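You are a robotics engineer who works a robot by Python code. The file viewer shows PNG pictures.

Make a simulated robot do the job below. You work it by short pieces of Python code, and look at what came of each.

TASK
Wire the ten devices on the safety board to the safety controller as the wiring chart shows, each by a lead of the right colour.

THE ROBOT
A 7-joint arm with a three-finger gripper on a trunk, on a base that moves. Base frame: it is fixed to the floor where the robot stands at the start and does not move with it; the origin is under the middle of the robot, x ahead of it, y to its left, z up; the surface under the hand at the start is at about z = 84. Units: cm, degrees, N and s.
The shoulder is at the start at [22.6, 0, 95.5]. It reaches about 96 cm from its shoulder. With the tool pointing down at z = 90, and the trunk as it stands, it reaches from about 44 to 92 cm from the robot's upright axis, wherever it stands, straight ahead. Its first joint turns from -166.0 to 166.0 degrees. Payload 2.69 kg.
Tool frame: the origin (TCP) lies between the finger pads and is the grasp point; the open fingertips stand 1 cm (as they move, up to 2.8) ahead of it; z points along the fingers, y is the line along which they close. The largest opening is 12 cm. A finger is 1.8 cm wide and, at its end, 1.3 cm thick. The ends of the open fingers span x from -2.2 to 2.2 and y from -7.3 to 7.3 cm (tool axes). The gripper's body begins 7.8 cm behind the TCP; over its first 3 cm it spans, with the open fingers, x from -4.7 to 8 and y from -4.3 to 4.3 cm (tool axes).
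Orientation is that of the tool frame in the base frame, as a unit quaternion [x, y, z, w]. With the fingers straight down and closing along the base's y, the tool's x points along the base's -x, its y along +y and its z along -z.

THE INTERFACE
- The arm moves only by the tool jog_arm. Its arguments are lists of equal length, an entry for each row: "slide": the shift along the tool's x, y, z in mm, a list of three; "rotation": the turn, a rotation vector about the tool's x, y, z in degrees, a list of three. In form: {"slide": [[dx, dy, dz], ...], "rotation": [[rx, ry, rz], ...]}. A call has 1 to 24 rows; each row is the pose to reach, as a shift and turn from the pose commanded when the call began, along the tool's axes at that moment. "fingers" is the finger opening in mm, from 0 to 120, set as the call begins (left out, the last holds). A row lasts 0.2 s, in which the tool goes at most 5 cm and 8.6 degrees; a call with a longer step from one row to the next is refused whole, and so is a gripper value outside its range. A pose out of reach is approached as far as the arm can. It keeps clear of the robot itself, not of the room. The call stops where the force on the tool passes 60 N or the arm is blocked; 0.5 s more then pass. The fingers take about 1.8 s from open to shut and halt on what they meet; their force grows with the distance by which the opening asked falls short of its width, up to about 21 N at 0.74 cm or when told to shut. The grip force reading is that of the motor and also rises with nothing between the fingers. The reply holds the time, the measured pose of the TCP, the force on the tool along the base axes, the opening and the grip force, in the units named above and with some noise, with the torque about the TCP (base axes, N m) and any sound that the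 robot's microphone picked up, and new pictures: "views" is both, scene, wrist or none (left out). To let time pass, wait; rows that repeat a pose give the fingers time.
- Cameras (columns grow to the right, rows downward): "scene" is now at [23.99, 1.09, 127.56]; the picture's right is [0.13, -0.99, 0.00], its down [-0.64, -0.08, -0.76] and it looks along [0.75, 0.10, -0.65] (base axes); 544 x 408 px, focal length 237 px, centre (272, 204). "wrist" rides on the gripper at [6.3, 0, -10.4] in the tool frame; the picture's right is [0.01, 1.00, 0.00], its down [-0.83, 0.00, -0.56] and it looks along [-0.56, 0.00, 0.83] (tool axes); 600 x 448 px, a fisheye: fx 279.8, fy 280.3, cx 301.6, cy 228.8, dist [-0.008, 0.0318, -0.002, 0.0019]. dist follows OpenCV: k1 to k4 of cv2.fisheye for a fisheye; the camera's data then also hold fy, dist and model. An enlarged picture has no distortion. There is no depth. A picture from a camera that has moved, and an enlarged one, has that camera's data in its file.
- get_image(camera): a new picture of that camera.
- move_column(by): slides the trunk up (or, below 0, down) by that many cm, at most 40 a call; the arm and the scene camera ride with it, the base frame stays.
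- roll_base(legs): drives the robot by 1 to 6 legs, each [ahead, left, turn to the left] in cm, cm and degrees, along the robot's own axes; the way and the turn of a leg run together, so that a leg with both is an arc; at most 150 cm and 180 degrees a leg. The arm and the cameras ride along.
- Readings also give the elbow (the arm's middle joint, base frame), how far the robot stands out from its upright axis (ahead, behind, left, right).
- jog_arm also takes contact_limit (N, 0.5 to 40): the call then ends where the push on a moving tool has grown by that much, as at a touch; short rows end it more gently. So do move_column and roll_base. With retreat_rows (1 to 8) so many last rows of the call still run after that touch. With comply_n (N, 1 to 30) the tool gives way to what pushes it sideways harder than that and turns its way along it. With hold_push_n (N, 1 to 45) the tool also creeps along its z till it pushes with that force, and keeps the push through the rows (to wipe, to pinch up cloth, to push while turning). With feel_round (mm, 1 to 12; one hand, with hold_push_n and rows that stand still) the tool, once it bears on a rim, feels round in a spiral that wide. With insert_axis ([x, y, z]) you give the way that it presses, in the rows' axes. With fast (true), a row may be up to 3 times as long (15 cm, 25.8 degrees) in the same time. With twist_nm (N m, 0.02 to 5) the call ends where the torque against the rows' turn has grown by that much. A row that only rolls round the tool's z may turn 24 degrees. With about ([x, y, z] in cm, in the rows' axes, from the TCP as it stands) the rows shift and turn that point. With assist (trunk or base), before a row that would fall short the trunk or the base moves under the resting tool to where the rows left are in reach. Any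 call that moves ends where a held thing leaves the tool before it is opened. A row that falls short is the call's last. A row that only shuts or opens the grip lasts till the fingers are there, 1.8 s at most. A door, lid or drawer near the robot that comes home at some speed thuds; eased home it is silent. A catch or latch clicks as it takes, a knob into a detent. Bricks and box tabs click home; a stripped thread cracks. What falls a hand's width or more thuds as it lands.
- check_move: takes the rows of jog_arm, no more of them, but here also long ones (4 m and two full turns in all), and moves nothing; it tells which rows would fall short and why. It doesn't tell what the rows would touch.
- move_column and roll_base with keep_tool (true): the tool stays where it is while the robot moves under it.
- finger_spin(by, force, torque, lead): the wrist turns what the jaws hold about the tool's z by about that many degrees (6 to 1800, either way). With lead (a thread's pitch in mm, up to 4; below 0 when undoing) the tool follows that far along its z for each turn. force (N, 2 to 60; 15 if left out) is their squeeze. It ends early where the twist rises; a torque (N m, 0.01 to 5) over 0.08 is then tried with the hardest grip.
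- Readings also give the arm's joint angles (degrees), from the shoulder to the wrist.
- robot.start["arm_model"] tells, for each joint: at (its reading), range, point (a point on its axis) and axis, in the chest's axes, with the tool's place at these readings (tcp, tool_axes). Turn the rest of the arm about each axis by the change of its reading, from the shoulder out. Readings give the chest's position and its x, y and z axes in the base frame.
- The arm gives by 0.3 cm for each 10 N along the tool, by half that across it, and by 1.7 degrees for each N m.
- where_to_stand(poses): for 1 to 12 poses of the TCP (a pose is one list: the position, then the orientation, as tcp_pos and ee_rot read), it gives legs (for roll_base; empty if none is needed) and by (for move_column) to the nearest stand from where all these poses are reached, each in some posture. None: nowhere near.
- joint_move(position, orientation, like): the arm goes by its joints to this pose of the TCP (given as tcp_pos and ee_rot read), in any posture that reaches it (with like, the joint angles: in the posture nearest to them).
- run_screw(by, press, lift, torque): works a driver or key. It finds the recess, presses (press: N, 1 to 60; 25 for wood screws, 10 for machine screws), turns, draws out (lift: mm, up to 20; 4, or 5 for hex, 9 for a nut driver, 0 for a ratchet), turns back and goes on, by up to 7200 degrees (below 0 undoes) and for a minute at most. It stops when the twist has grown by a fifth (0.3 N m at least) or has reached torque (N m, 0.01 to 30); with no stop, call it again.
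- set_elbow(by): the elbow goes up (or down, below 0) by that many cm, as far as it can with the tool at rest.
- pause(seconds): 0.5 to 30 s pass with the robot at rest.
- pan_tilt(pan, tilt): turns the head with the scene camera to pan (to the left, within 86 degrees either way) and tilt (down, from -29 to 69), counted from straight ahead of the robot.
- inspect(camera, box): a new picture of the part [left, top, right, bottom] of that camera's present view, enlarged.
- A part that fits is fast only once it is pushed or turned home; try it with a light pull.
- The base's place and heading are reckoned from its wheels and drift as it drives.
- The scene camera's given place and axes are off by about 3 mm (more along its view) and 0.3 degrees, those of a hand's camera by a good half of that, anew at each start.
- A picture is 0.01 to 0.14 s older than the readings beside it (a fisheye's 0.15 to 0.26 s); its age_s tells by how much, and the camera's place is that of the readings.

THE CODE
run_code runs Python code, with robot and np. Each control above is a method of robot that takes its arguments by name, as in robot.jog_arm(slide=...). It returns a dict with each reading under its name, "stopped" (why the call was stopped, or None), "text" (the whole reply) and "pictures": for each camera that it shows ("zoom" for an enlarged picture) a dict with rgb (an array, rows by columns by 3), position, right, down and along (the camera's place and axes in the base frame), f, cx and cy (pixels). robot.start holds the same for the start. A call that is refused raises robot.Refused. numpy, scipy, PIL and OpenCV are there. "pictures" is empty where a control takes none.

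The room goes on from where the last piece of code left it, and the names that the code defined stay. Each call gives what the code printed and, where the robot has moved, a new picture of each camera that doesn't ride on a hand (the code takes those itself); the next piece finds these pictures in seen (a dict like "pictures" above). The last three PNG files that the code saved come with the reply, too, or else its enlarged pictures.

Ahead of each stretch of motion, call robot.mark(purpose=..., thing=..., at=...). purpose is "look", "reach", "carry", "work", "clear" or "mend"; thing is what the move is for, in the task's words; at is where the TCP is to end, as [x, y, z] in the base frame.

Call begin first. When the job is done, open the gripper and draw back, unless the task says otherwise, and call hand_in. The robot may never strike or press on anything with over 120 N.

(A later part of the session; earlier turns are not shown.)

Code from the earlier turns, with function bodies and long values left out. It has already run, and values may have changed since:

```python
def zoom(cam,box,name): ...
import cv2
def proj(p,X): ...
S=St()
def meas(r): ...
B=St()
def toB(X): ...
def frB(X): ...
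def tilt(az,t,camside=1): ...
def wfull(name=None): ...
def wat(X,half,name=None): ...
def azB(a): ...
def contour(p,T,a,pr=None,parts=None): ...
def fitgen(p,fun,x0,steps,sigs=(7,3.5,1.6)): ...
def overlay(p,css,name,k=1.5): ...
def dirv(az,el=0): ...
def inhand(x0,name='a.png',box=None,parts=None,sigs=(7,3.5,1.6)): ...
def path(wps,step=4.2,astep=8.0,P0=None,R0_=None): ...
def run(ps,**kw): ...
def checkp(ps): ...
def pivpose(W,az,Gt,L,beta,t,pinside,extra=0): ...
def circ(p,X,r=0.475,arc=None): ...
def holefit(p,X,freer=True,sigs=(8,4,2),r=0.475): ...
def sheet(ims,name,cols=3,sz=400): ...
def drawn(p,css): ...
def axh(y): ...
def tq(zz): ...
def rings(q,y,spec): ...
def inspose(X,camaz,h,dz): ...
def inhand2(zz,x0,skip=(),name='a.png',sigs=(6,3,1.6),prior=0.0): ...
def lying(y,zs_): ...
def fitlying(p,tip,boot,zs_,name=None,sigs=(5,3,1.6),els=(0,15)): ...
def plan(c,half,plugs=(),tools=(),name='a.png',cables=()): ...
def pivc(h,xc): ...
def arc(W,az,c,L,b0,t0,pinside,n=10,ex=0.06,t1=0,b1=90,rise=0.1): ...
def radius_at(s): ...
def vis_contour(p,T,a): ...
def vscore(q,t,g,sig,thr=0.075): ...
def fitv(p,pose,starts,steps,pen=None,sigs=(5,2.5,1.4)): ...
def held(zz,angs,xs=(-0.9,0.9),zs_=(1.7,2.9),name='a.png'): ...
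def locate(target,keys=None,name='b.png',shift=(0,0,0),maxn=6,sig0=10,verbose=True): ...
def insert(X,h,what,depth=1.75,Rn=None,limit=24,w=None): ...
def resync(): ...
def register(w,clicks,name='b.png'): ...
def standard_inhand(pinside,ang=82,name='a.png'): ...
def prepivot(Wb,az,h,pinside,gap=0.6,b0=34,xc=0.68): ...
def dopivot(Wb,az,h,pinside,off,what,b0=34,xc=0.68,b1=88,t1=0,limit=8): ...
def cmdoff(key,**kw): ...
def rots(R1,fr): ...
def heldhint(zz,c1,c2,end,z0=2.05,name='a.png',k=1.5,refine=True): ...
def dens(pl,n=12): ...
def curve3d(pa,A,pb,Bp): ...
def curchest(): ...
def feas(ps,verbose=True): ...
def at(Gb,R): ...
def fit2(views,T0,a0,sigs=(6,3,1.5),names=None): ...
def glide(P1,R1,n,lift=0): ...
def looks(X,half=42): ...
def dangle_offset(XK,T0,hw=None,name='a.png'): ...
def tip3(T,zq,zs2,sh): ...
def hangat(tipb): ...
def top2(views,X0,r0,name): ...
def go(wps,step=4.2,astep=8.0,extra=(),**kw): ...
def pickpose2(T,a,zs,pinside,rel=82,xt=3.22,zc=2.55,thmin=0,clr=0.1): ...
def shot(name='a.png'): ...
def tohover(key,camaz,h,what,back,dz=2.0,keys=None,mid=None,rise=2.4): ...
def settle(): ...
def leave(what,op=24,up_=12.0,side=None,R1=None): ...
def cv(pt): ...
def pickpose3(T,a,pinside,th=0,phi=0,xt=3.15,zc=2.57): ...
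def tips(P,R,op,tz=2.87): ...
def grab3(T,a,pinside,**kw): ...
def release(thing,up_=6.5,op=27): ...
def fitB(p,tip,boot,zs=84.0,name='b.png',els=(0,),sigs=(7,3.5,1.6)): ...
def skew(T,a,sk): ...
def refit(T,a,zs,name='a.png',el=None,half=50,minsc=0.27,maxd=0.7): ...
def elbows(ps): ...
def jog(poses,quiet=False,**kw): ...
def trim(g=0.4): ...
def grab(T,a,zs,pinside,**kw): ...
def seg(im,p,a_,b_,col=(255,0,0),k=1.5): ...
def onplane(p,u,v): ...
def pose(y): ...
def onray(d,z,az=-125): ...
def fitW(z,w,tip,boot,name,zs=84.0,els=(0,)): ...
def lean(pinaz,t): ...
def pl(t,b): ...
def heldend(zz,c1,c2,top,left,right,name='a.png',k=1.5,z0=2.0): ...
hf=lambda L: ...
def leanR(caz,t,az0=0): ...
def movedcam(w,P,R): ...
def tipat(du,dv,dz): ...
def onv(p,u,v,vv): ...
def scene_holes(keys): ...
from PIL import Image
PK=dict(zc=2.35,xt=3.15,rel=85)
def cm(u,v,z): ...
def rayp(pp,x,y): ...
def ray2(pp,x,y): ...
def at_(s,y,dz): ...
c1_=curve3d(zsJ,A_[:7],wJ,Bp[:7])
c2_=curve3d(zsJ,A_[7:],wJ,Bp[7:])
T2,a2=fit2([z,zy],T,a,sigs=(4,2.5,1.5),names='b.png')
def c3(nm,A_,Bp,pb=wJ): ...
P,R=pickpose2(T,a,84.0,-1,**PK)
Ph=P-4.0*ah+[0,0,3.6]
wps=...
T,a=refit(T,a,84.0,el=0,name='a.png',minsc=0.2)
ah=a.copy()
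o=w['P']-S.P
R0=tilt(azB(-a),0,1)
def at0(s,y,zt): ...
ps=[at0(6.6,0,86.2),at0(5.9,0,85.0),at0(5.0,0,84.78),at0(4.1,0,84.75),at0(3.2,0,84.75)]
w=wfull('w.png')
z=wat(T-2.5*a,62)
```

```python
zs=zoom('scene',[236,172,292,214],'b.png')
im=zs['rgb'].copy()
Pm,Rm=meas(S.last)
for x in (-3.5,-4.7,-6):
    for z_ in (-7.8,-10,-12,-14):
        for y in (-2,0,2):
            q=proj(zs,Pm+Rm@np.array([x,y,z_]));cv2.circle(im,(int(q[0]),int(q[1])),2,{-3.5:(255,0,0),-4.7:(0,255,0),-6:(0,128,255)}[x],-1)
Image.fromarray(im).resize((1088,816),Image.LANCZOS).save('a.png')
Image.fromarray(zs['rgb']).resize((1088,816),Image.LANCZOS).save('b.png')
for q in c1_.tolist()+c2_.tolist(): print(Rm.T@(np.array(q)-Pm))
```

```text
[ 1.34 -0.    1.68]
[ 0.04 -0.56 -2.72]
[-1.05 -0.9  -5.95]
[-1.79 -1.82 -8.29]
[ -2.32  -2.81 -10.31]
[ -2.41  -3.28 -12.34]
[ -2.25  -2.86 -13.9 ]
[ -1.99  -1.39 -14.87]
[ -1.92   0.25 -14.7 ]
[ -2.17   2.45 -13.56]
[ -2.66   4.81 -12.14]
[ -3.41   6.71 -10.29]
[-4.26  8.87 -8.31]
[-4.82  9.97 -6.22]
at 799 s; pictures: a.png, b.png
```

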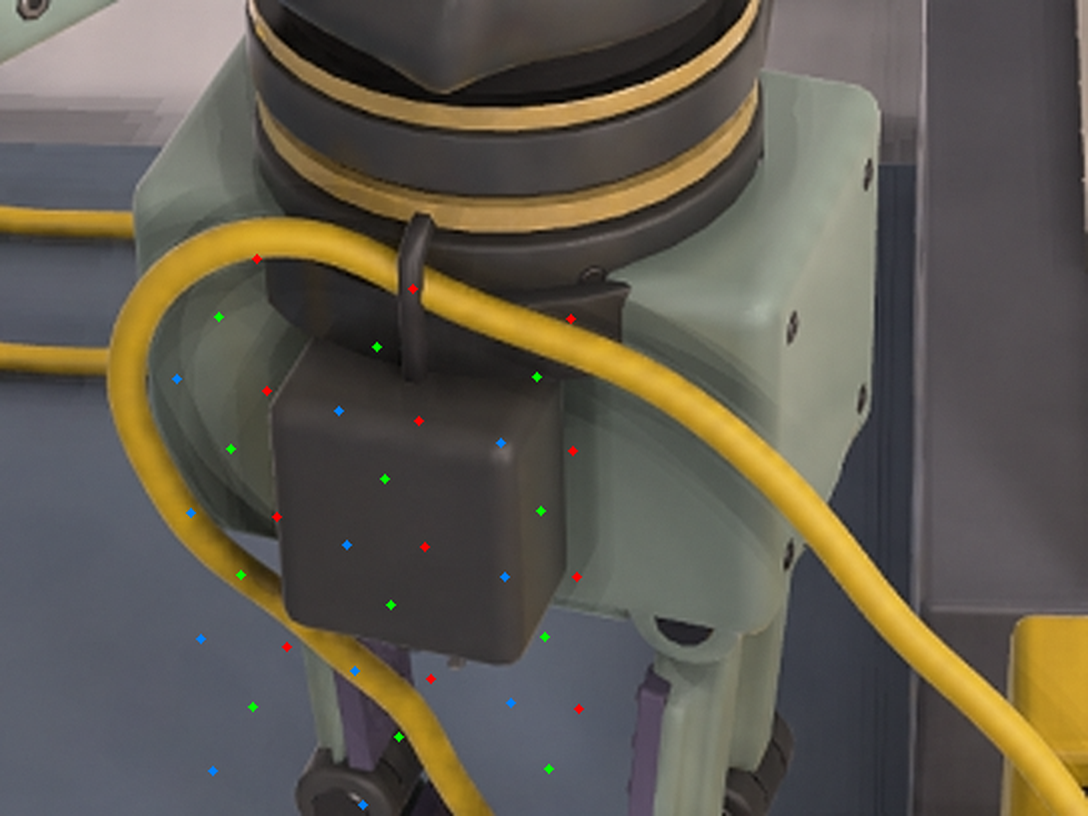

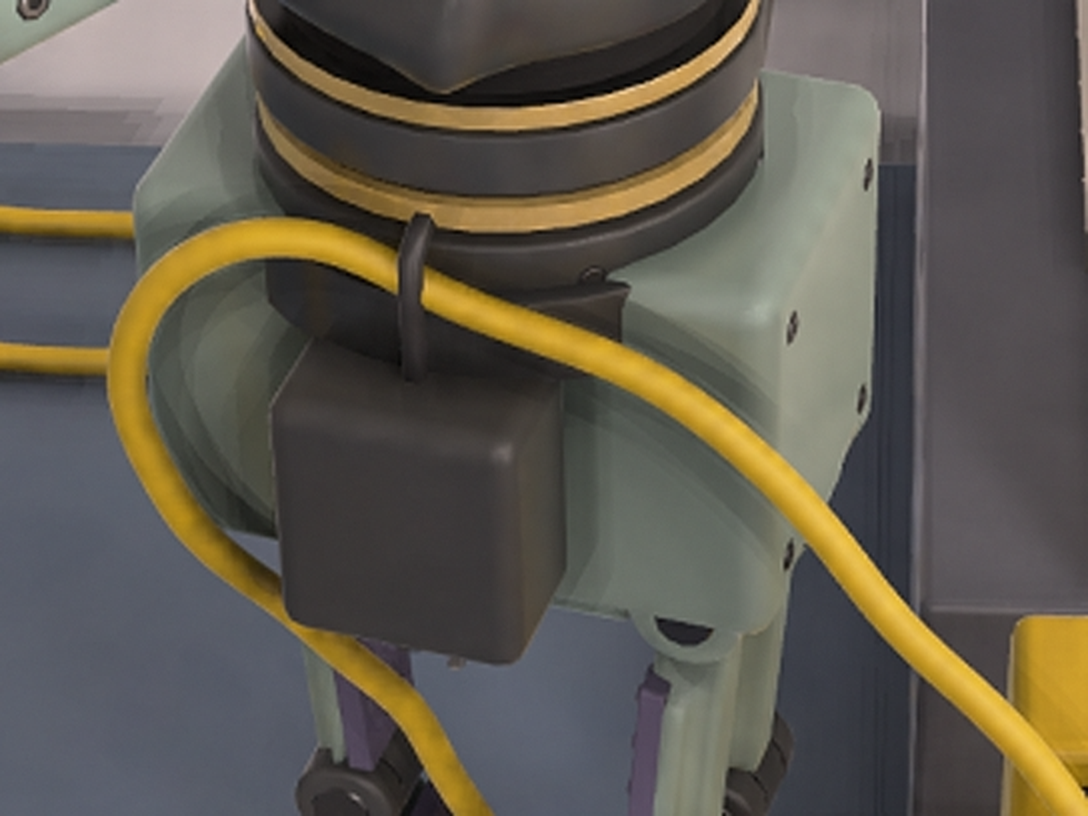

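```python
o=w['P']-S.P
G=toB(T-3.15*ah);print(G)
def atg(u,v,zt,caz): return (frB([u,v,zt+2.87])-0.8*o,tilt(caz,0,1))
ps=[atg(G[0],G[1]+0.4,84.68,-13),atg(G[0]+0.1,G[1]+1.1,84.66,-7),atg(G[0]+0.2,31.15,84.66,0)]
r=jog(ps,fingers=18.5,contact_limit=4)
settle();w=wfull('w.png')
Tg=w['P']+w['R']@np.array([-3.15,0.15,2.8]);ag=-w['R'][:,0]
Tg[2]=84.75
zs=zoom('scene',[225,160,345,250],'b.png')
T,a=refit(Tg,ag,84.0,el=0,name='a.png',minsc=0.2,maxd=1.2);print(w['R'].T@(T-w['P']))
```

```text
[20.1  29.2  84.75]
t 800.3 stop None P [101.41  36.33  87.46] err [-0.1   0.15 -0.07] rerr [-0.1   0.12  0.02] F [0.7, -0.1, 0.5] T [-0.01, 0.02, 0.01] w 1.85 0.1 q [-65.4, 99.3, 84.9, 102.4, 79.7, 93.0, -42.9]
   > joints allow a turn about the tool's z of: [210.0, -130.0]
   > stops so far: 1
refit tip [16.88 30.99 84.75] az -180.0 el 0 score 0.324 moved [-0.18 -0.04  0.  ]
[-3.33  0.19  2.78]
at 801 s; pictures: scene, w.png, b.png, a.png
```

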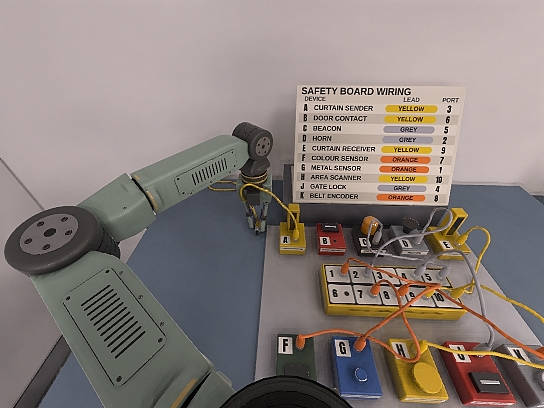

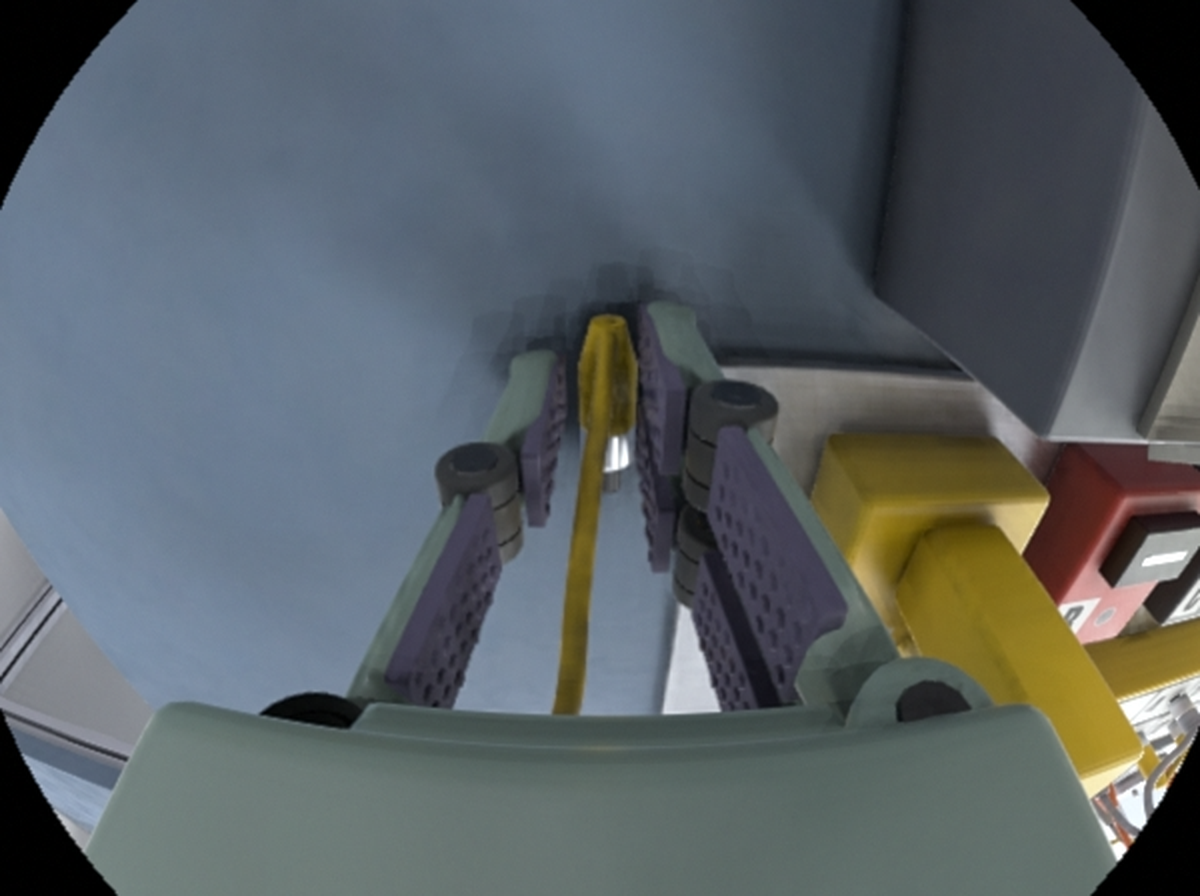

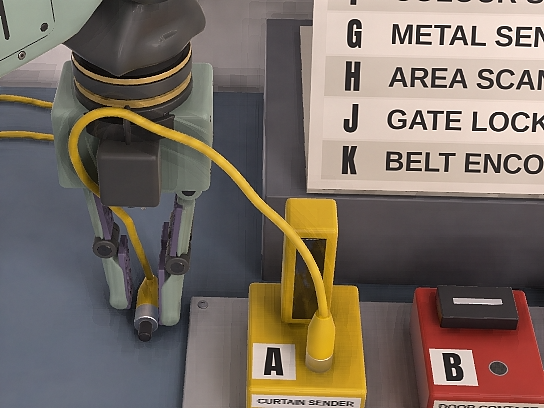

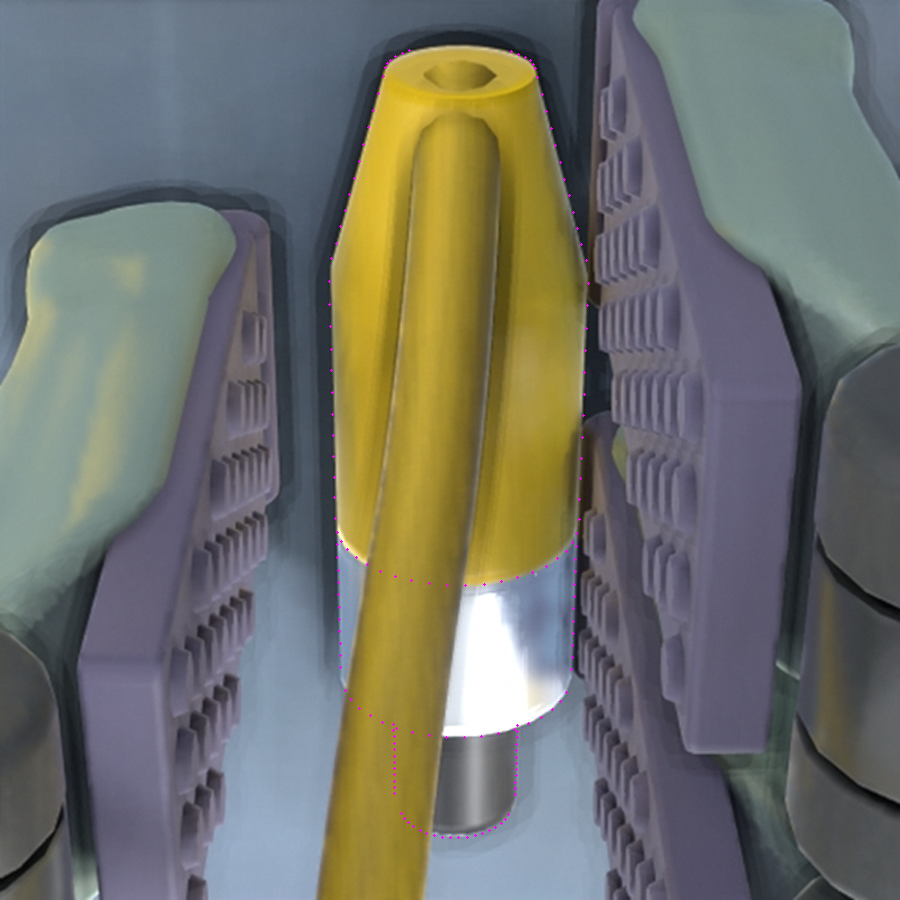

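```python
o=w['P']-S.P
P,R=pickpose2(T,a,84.0,-1,**PK);P=P-0.08*R[:,1]
r=jog([(P-0.8*o+[0,0,0.25],R),(P-0.8*o,R)],contact_limit=4,quiet=True)
r=jog([(S.P,R)],fingers=12);print(r['stopped'])
assert r['finger_force']>3
settle();h,zz=standard_inhand(-1,85)
```

```text
pick: tilt 5.0 finger clearance 0.1 tip in tool [-3.15 -0.    2.62]
t 802.5 stop None P [101.31  36.3   86.93] err [-0.19  0.18 -0.15] rerr [-0.23 -0.03 -0.21] F [-0.5, 0.0, -0.1] T [-0.02, -0.03, 0.0] w 1.48 5.6 q [-63.1, 99.1, 86.0, 98.4, 77.1, 96.0, -41.2]
   > mean force: [-0.13, 0.11, -0.21]
   > joints allow a turn about the tool's z of: [210.0, -140.0]
   > stops so far: 1
None
held: tip [-3.07 -0.    2.64] angle [-85.83  -0.02] G3 [-0.08  0.    2.42] score 0.799
at 803 s; pictures: scene, a.png
```

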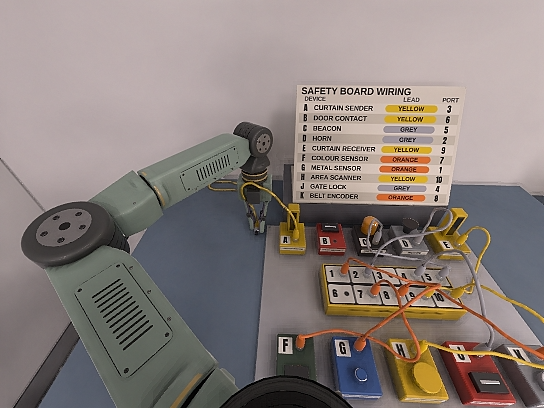

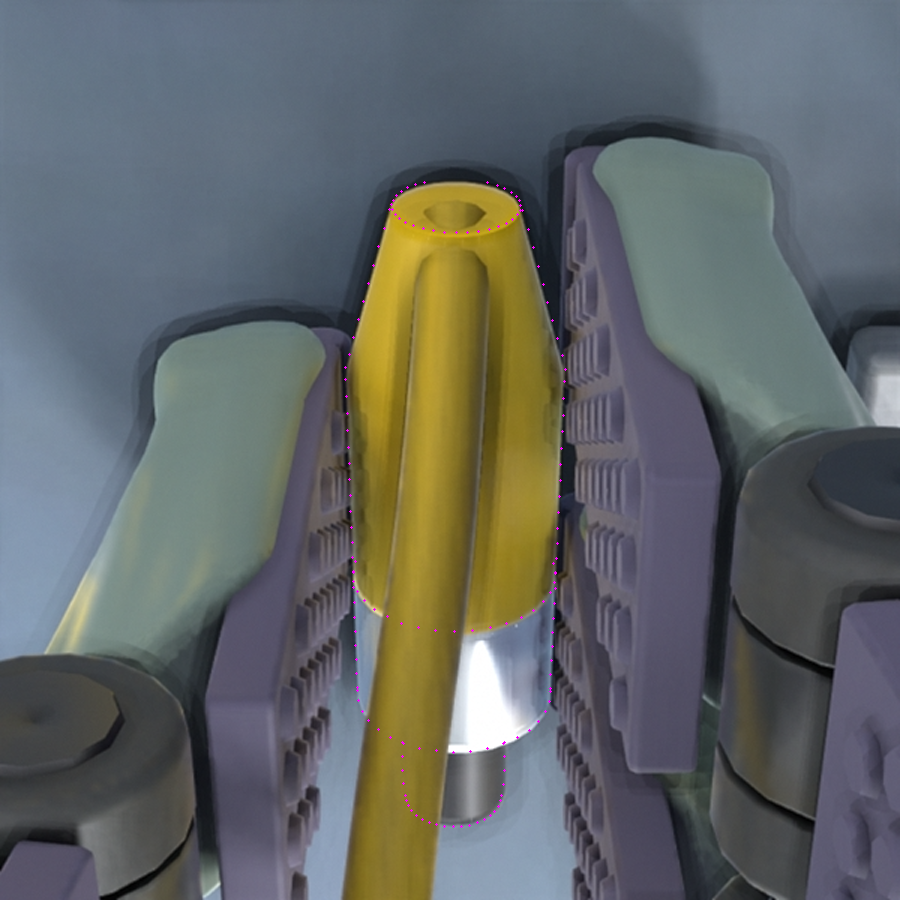

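```python
Pn=frB([22.6,30.8,88.6])
robot.mark(purpose='carry',thing='yellow lead for A-3: second plug, turning the hand out of its loop',at=Pn.tolist())
r=go([(S.P+[0,0,0.9],S.R),(frB([21.5,31.2,88.4]),tilt(28,0,1)),(Pn,tilt(66,0,1))],astep=7)
settle();w=wfull('w.png');zs=zoom('scene',[225,160,325,235],'b.png')
im=Image.open('b.png');im.resize((im.width*2,im.height*2),Image.LANCZOS).save('b.png')
```

```text
t 805.5 stop None P [103.45  35.75  88.47] err [-0.2   0.15 -0.13] rerr [-0.16  0.3  -0.21] F [0.5, 0.7, -0.4] T [0.04, 0.01, -0.01] w 1.54 5.8 q [-62.6, 104.2, 88.5, 97.0, 75.5, 89.8, -105.8]
   > joints allow a turn about the tool's z of: [280.0, -70.0]
   > stops so far: 1
at 806 s; pictures: scene, w.png, b.png
```

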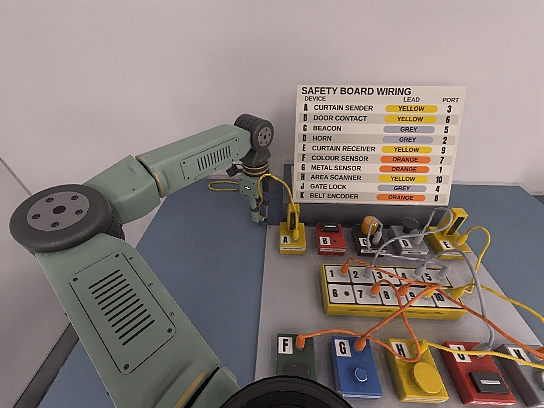

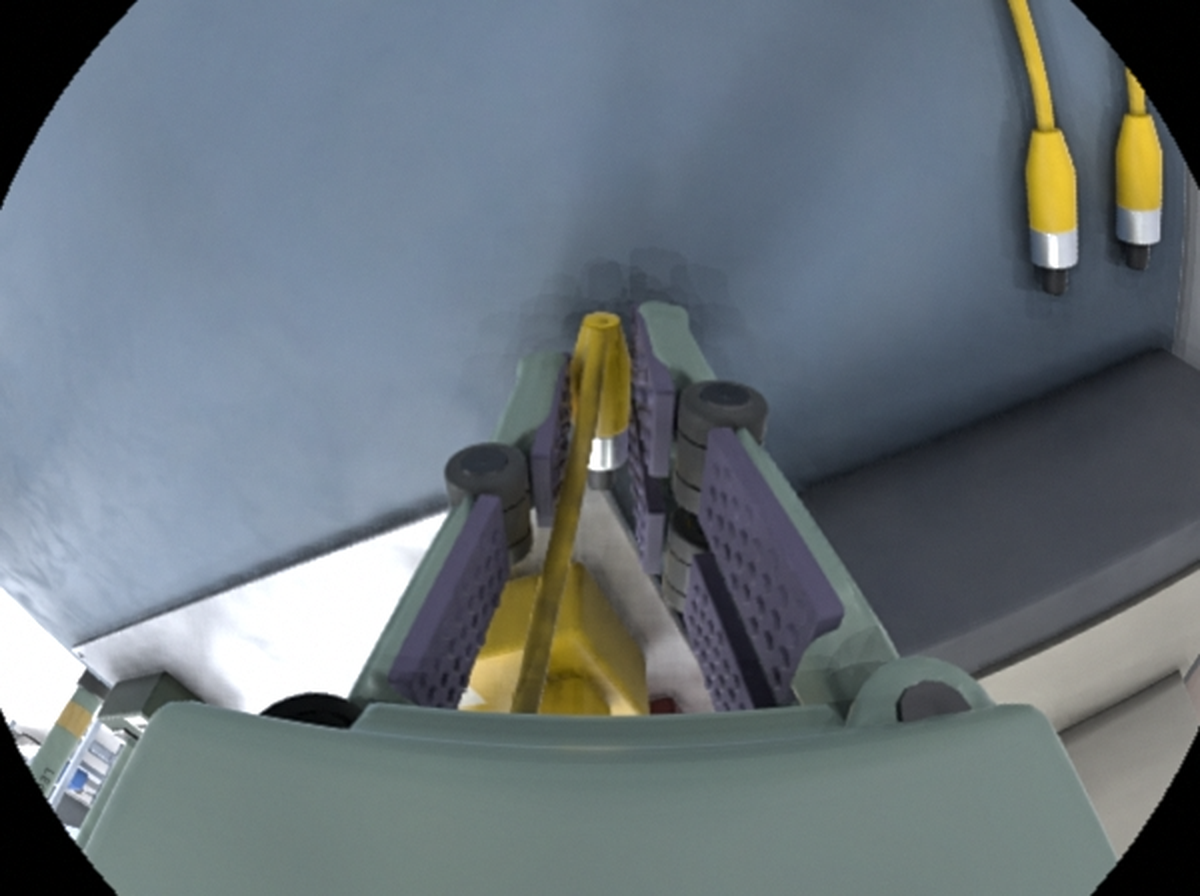

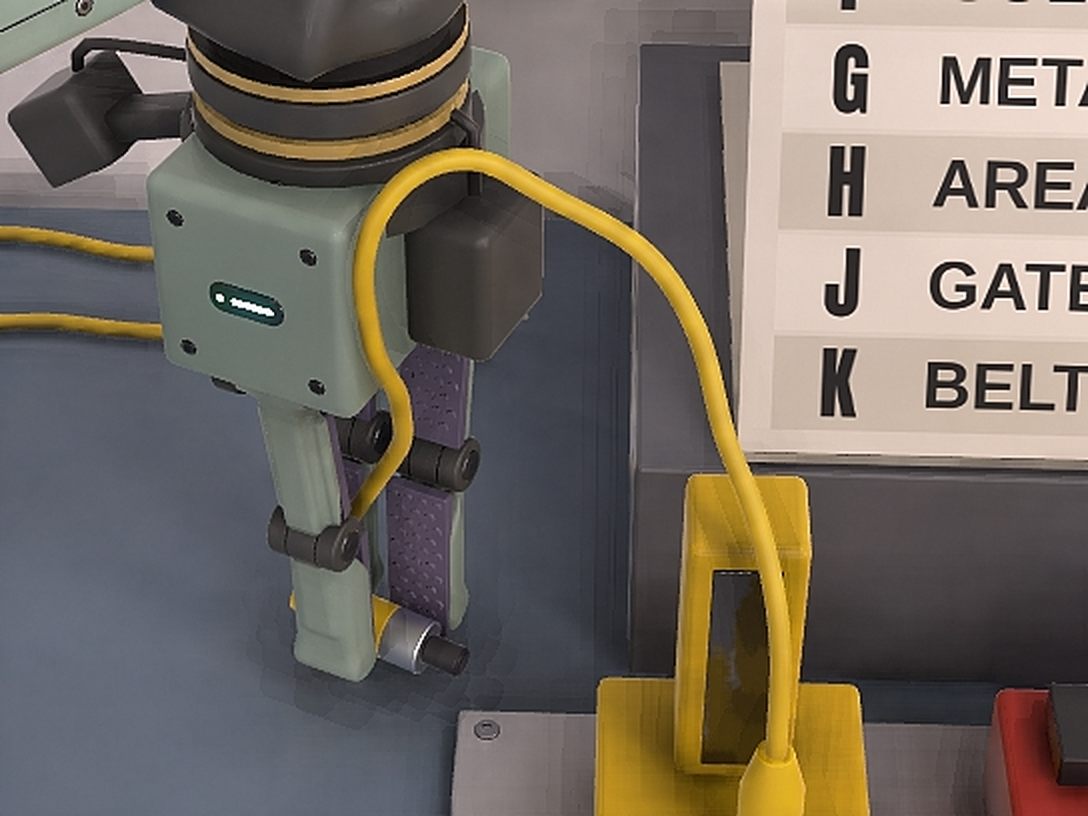

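```python
Wb=[5.13,13.4,87.87];az=183
Pp,Rp=prepivot(Wb,az,h,-1);print(toB(Pp),azB(Rp[:,0]))
wps=[(frB([22.4,28.5,95]),tilt(66,0,1)),(frB([21.3,23.5,100.7]),tilt(62,0,1)),(frB([19.5,17,101]),tilt(180+42,6,-1)),(frB([13,13.6,98.5]),tilt(180+14,20,-1)),(Pp+B.R@np.array([1.0,0,3.8]),Rp),(Pp+[0,0,2.2],Rp)]
robot.mark(purpose='carry',thing="yellow lead for A-3: second plug to the controller's back wall, to stand it upright",at=Pp.tolist())
print(elbows(path(wps)))
r=go(wps[:3],extra=[wps[3]])
settle();w=wfull('w.png');zs=zoom('scene',[250,120,410,240],'b.png')
im=Image.open('b.png');im.resize((im.width*2,im.height*2),Image.LANCZOS).save('b.png')
```

```text
[ 7.3  13.51 91.36] 2.999999999999986
[ -7.15  50.82 112.27]
t 807.9 stop None P [ 97.9   22.77 100.94] err [-0.22  0.19 -0.06] rerr [ 0.18  0.09 -0.03] F [0.1, 0.1, -0.3] T [0.03, -0.02, -0.03] w 1.46 5.8 q [-49.6, 115.4, 77.9, 98.5, 68.8, 98.3, -99.8]
   > joints allow a turn about the tool's z of: [270.0, -70.0]
   > stops so far: 1
at 808 s; pictures: scene, w.png, b.png
```

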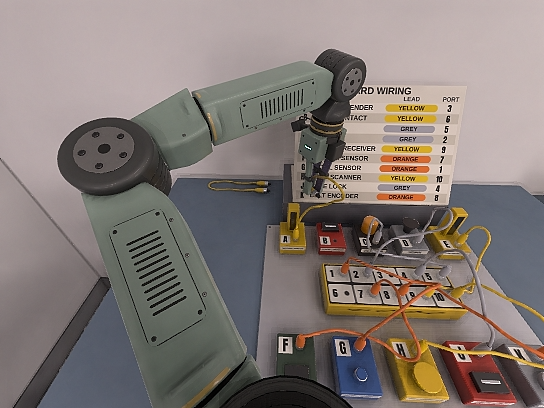

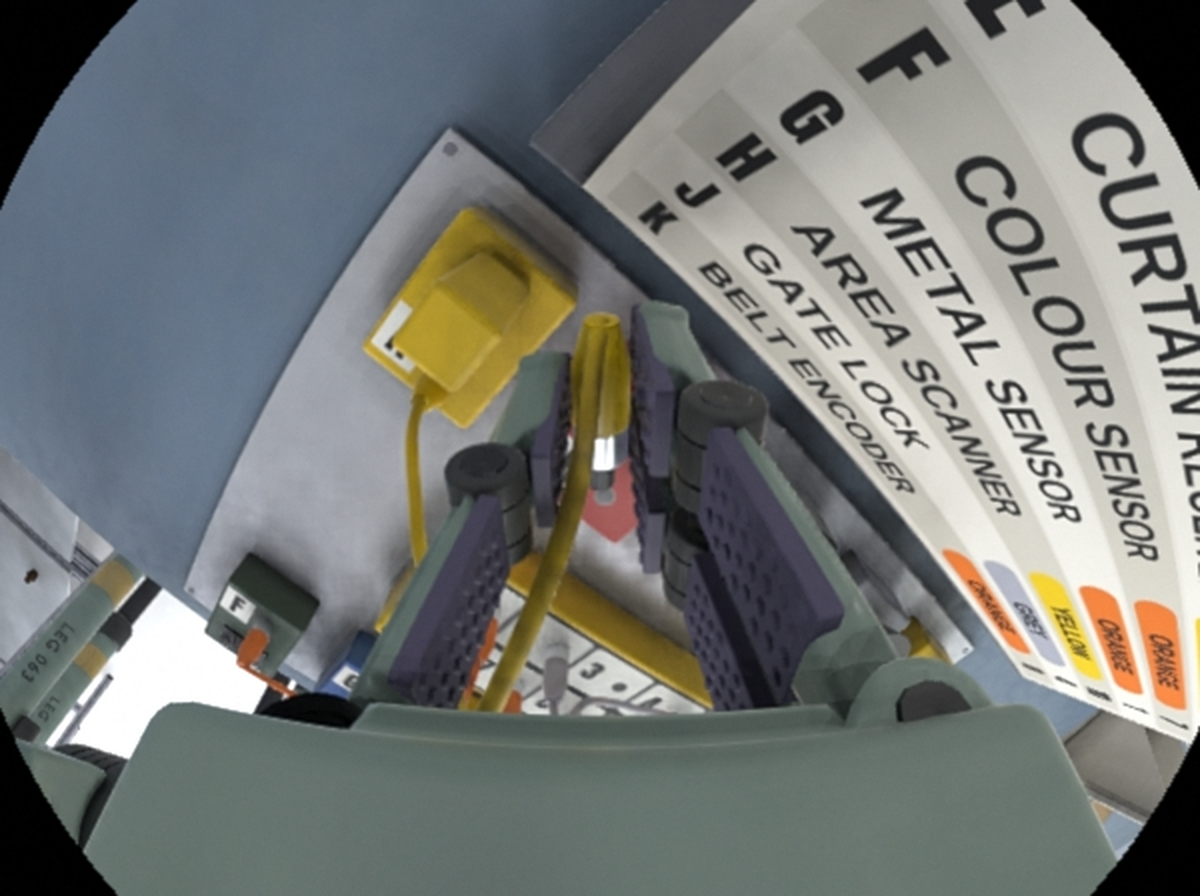

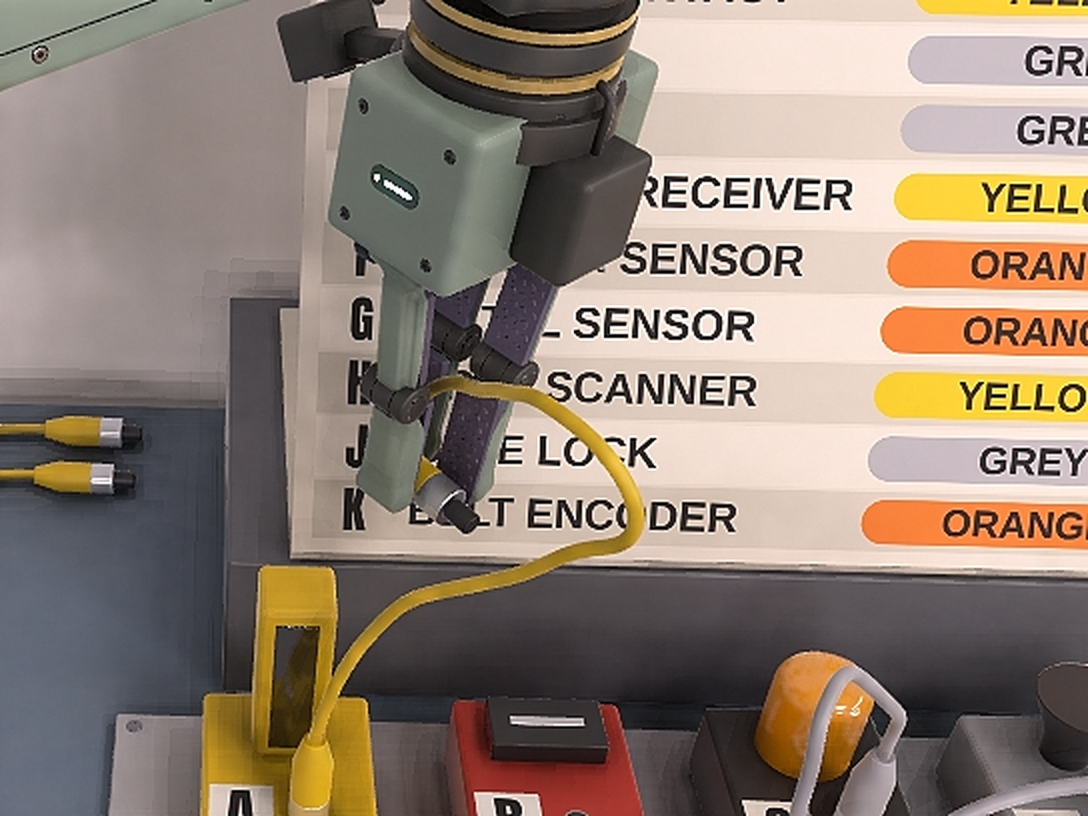

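```python
Wb=[18.0,21.0,94.5];az=189
Pp,Rp=prepivot(Wb,az,h,-1);print(toB(Pp),azB(Rp[:,0]))
wps=[(frB([20.6,19.5,101]),tilt(180+24,18,-1)),(Pp+[0,0,1.9],Rp)]
for P_,R_ in path(wps): print(toB(P_),toB(P_+R_@h[:3]),toB(P_+R_@np.array([2.2,2,2.87])))
robot.mark(purpose='carry',thing="yellow lead for A-3: second plug to A's post, to stand it upright",at=Pp.tolist())
r=go(wps,extra=[(Pp,Rp)])
settle();w=wfull('w.png');h,zz=standard_inhand(-1,85)
off=cmdoff('A',keys=['B','6','3'],name=None)
zs=zoom('scene',[235,120,395,240],'b.png')
im=Image.open('b.png');im.resize((im.width*2,im.height*2),Image.LANCZOS).save('b.png')
```

```text
[20.15 21.34 97.99] 8.999999999999993
[ 19.8   17.42 101.  ] [17.73 15.72 97.96] [23.06 17.49 98.47]
[ 20.31  18.25 101.  ] [18.26 16.86 97.79] [23.7  18.07 98.65]
[ 20.59  19.01 101.  ] [18.61 17.94 97.64] [24.08 18.58 98.83]
[ 20.56  19.71 100.98] [18.69 18.94 97.47] [24.12 19.01 99.  ]
[ 20.43  20.38 100.69] [18.75 19.84 97.04] [24.04 19.38 98.95]
[ 20.26  21.03 100.18] [18.8  20.71 96.41] [23.88 19.72 98.67]
[20.15 21.34 99.89] [18.81 21.13 96.07] [23.75 19.89 98.49]
t 810.1 stop None P [99.33 26.82 99.75] err [-0.2   0.09 -0.14] rerr [ 0.02 -0.19 -0.07] F [-0.2, -0.6, 0.3] T [0.01, 0.01, 0.03] w 1.46 6.2 q [-63.9, 108.7, 70.9, 120.7, 93.1, 88.0, -74.4]
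   > joints allow a turn about the tool's z of: [240.0, -100.0]
   > stops so far: 1
held: tip [-3.11  0.02  2.69] angle [-85.68   0.29] G3 [-0.11  0.    2.46] score 0.802
   B [-0.1 -0.1  0. ] 0.473 0.12 False
no holes
commanded offset [nan nan nan]
at 811 s; pictures: scene, w.png, a.png, b.png
```

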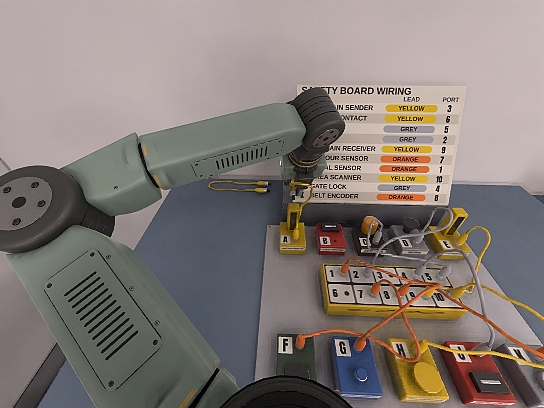

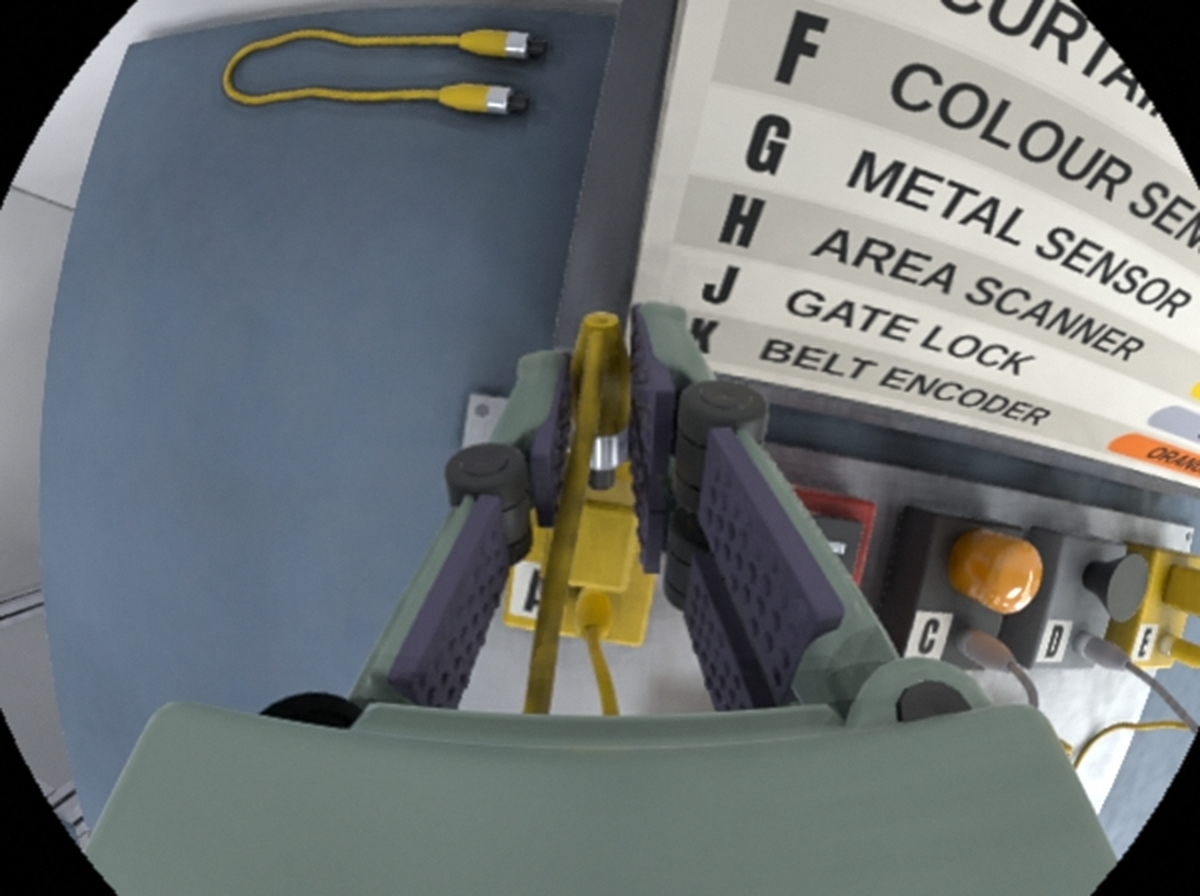

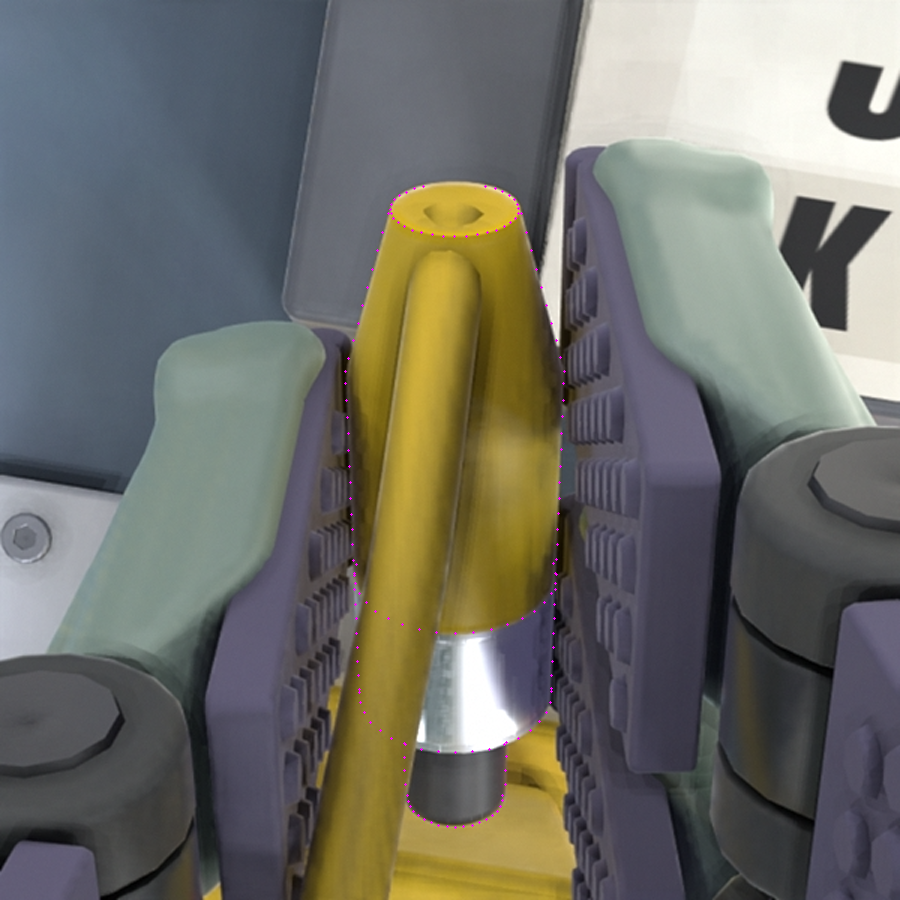

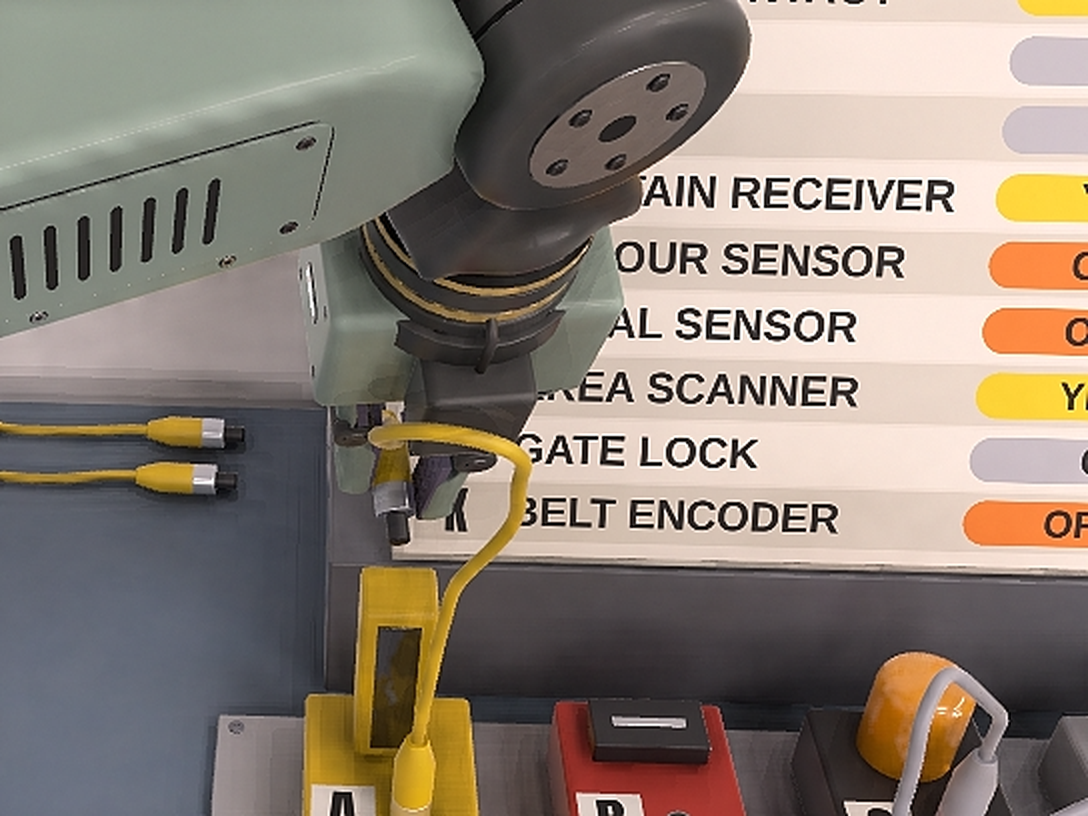

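```python
o=B.R.T@(w['P']-S.P);print(o)
off=np.array([-0.02,0.16,0])-o;off[2]=np.clip(off[2],-0.15,0.05);print(off)
Wb=[18.0,21.05,94.5]
r=dopivot(Wb,az,h,-1,off,'yellow lead for A-3: second plug',b1=84)
settle();zz=shot('a.png');w=wfull('w.png')
zs=zoom('scene',[235,120,395,240],'b.png')
im=Image.open('b.png');im.resize((im.width*2,im.height*2),Image.LANCZOS).save('b.png')
```

```text
[-0.08  0.1   0.12]
[ 0.06  0.06 -0.12]
t 813.9 stop None P [98.59 26.87 99.26] err [-0.12  0.01 -0.11] rerr [ 0.    0.11 -0.03] F [1.9, -1.2, 0.4] T [0.0, -0.07, -0.01] w 1.46 6.2 q [-54.4, 107.5, 74.4, 98.1, 70.0, 102.3, -62.5]
   > joints allow a turn about the tool's z of: [230.0, -110.0]
   > stops so far: 1
at 815 s; pictures: scene, a.png, w.png, b.png
```

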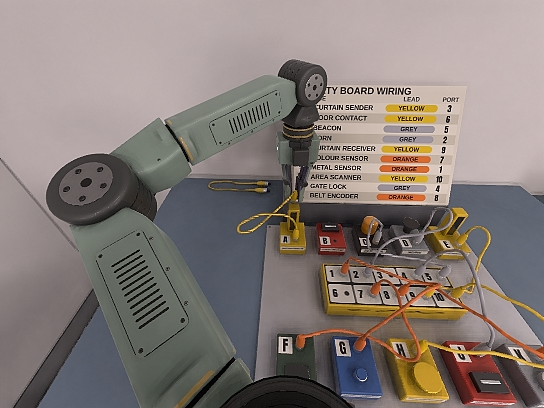

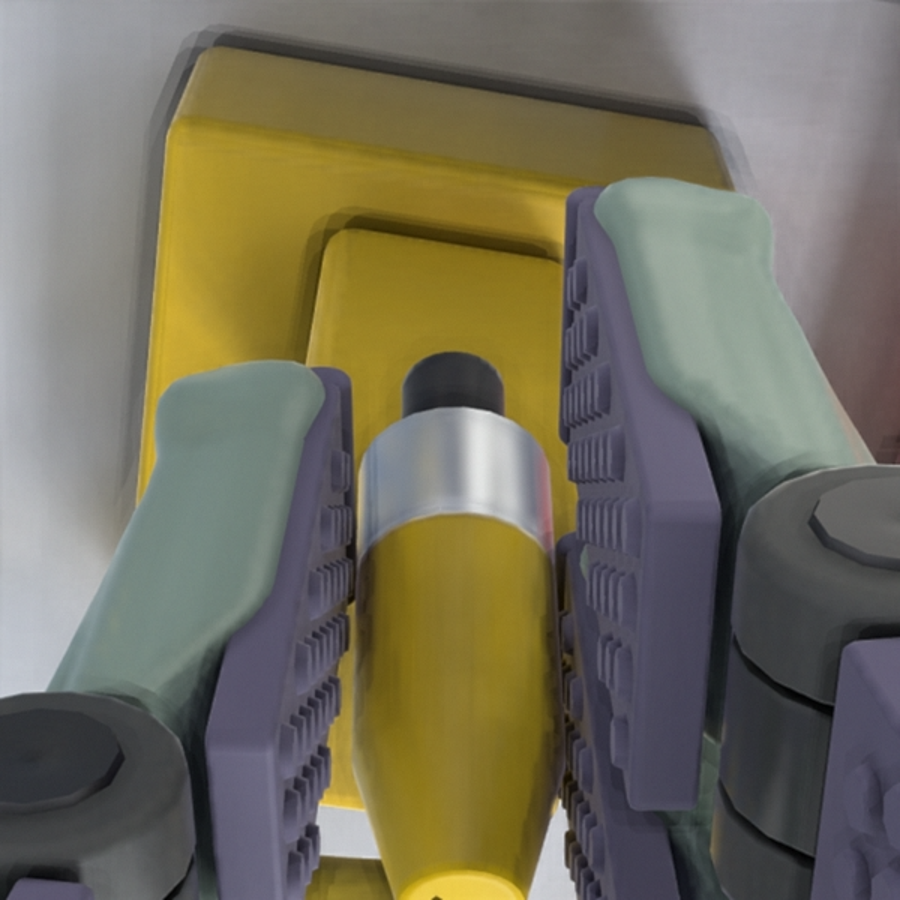

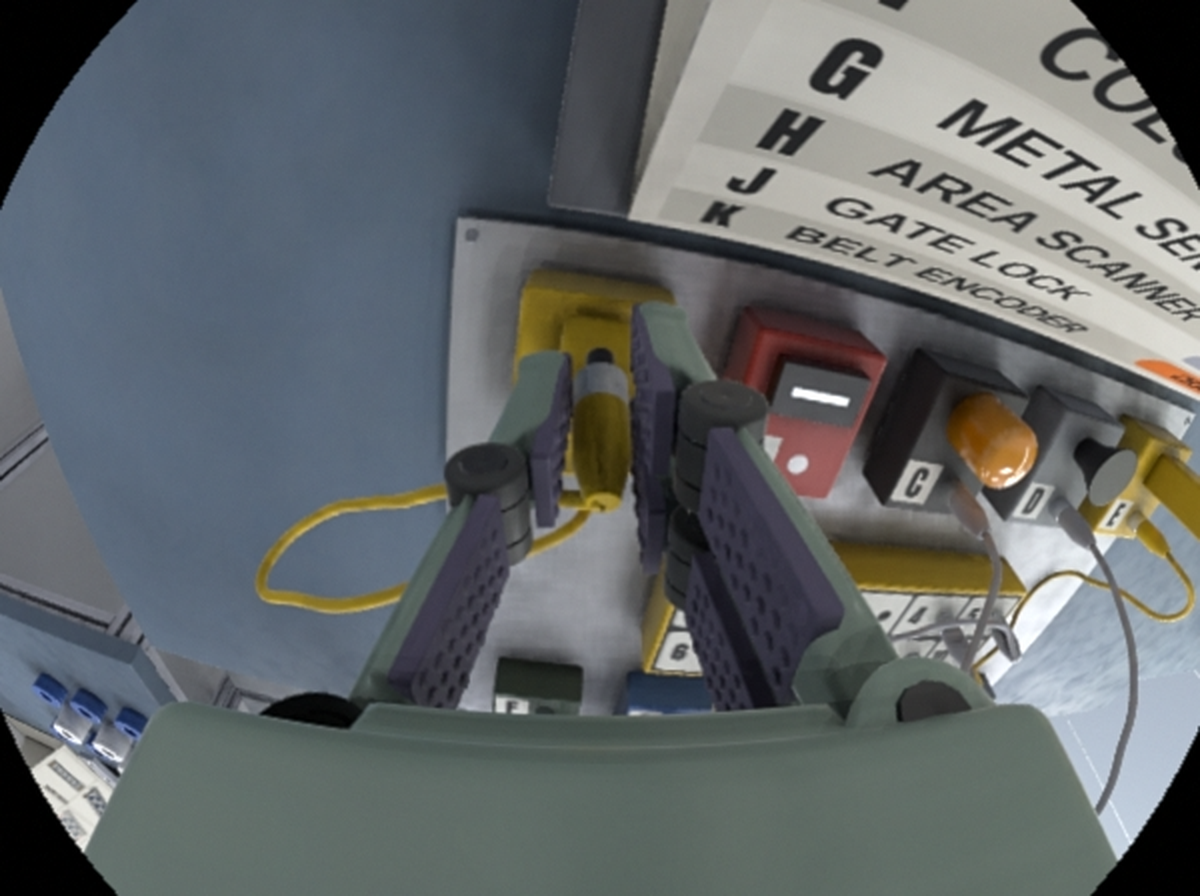

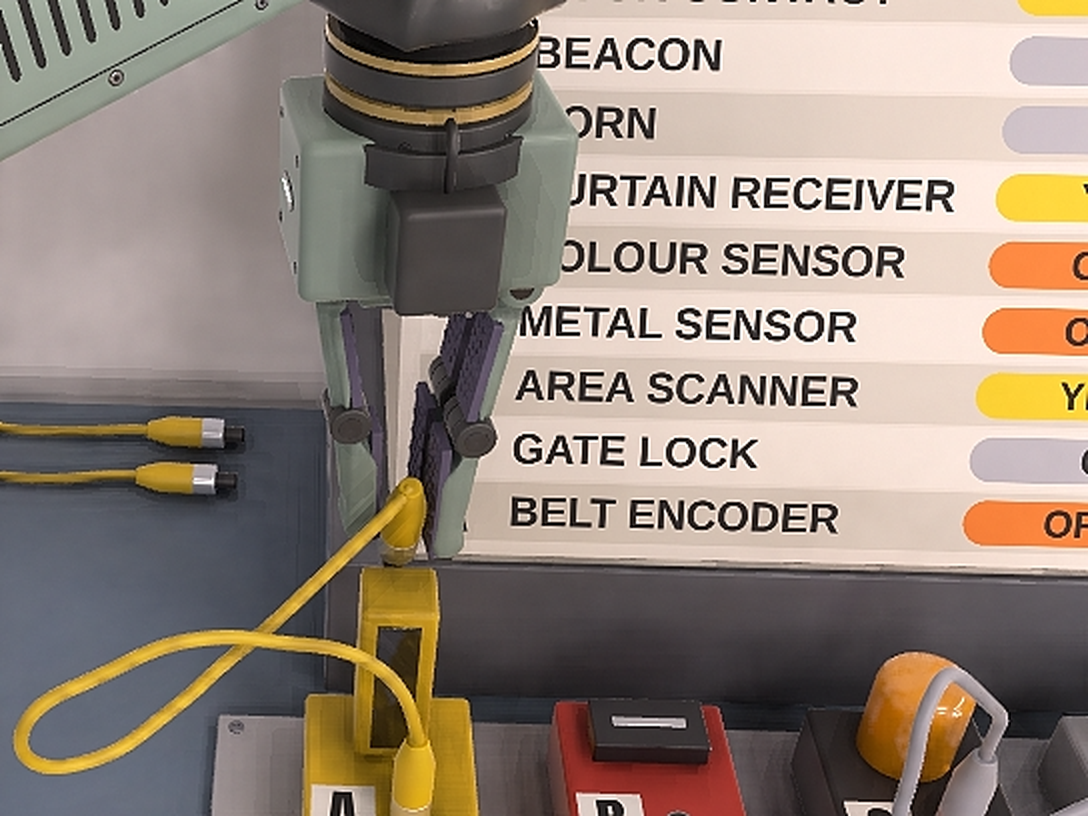

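```python
h=heldhint(zz,407,514,870,z0=1.75)
zp=zoom('scene',[275,182,323,218],'b.png')
T_=w['P']+w['R']@h[:3];a_=w['R']@axh(h)
overlay(zp,[contour(zp,T_,a_)],'b.png');print(toB(T_),toB(w['P']))
```

```text
hint fit [-0.93  0.02  1.8  17.46  0.  ] [ 0.71 -1.04  0.34  0.43]
held: tip [-0.05 -0.02  4.79] angle [18.92 -0.94] G3 [-1.02  0.03  1.95]
[19.14 21.47 94.55] [19.2  21.45 99.34]
at 815 s; pictures: a.png, b.png
```

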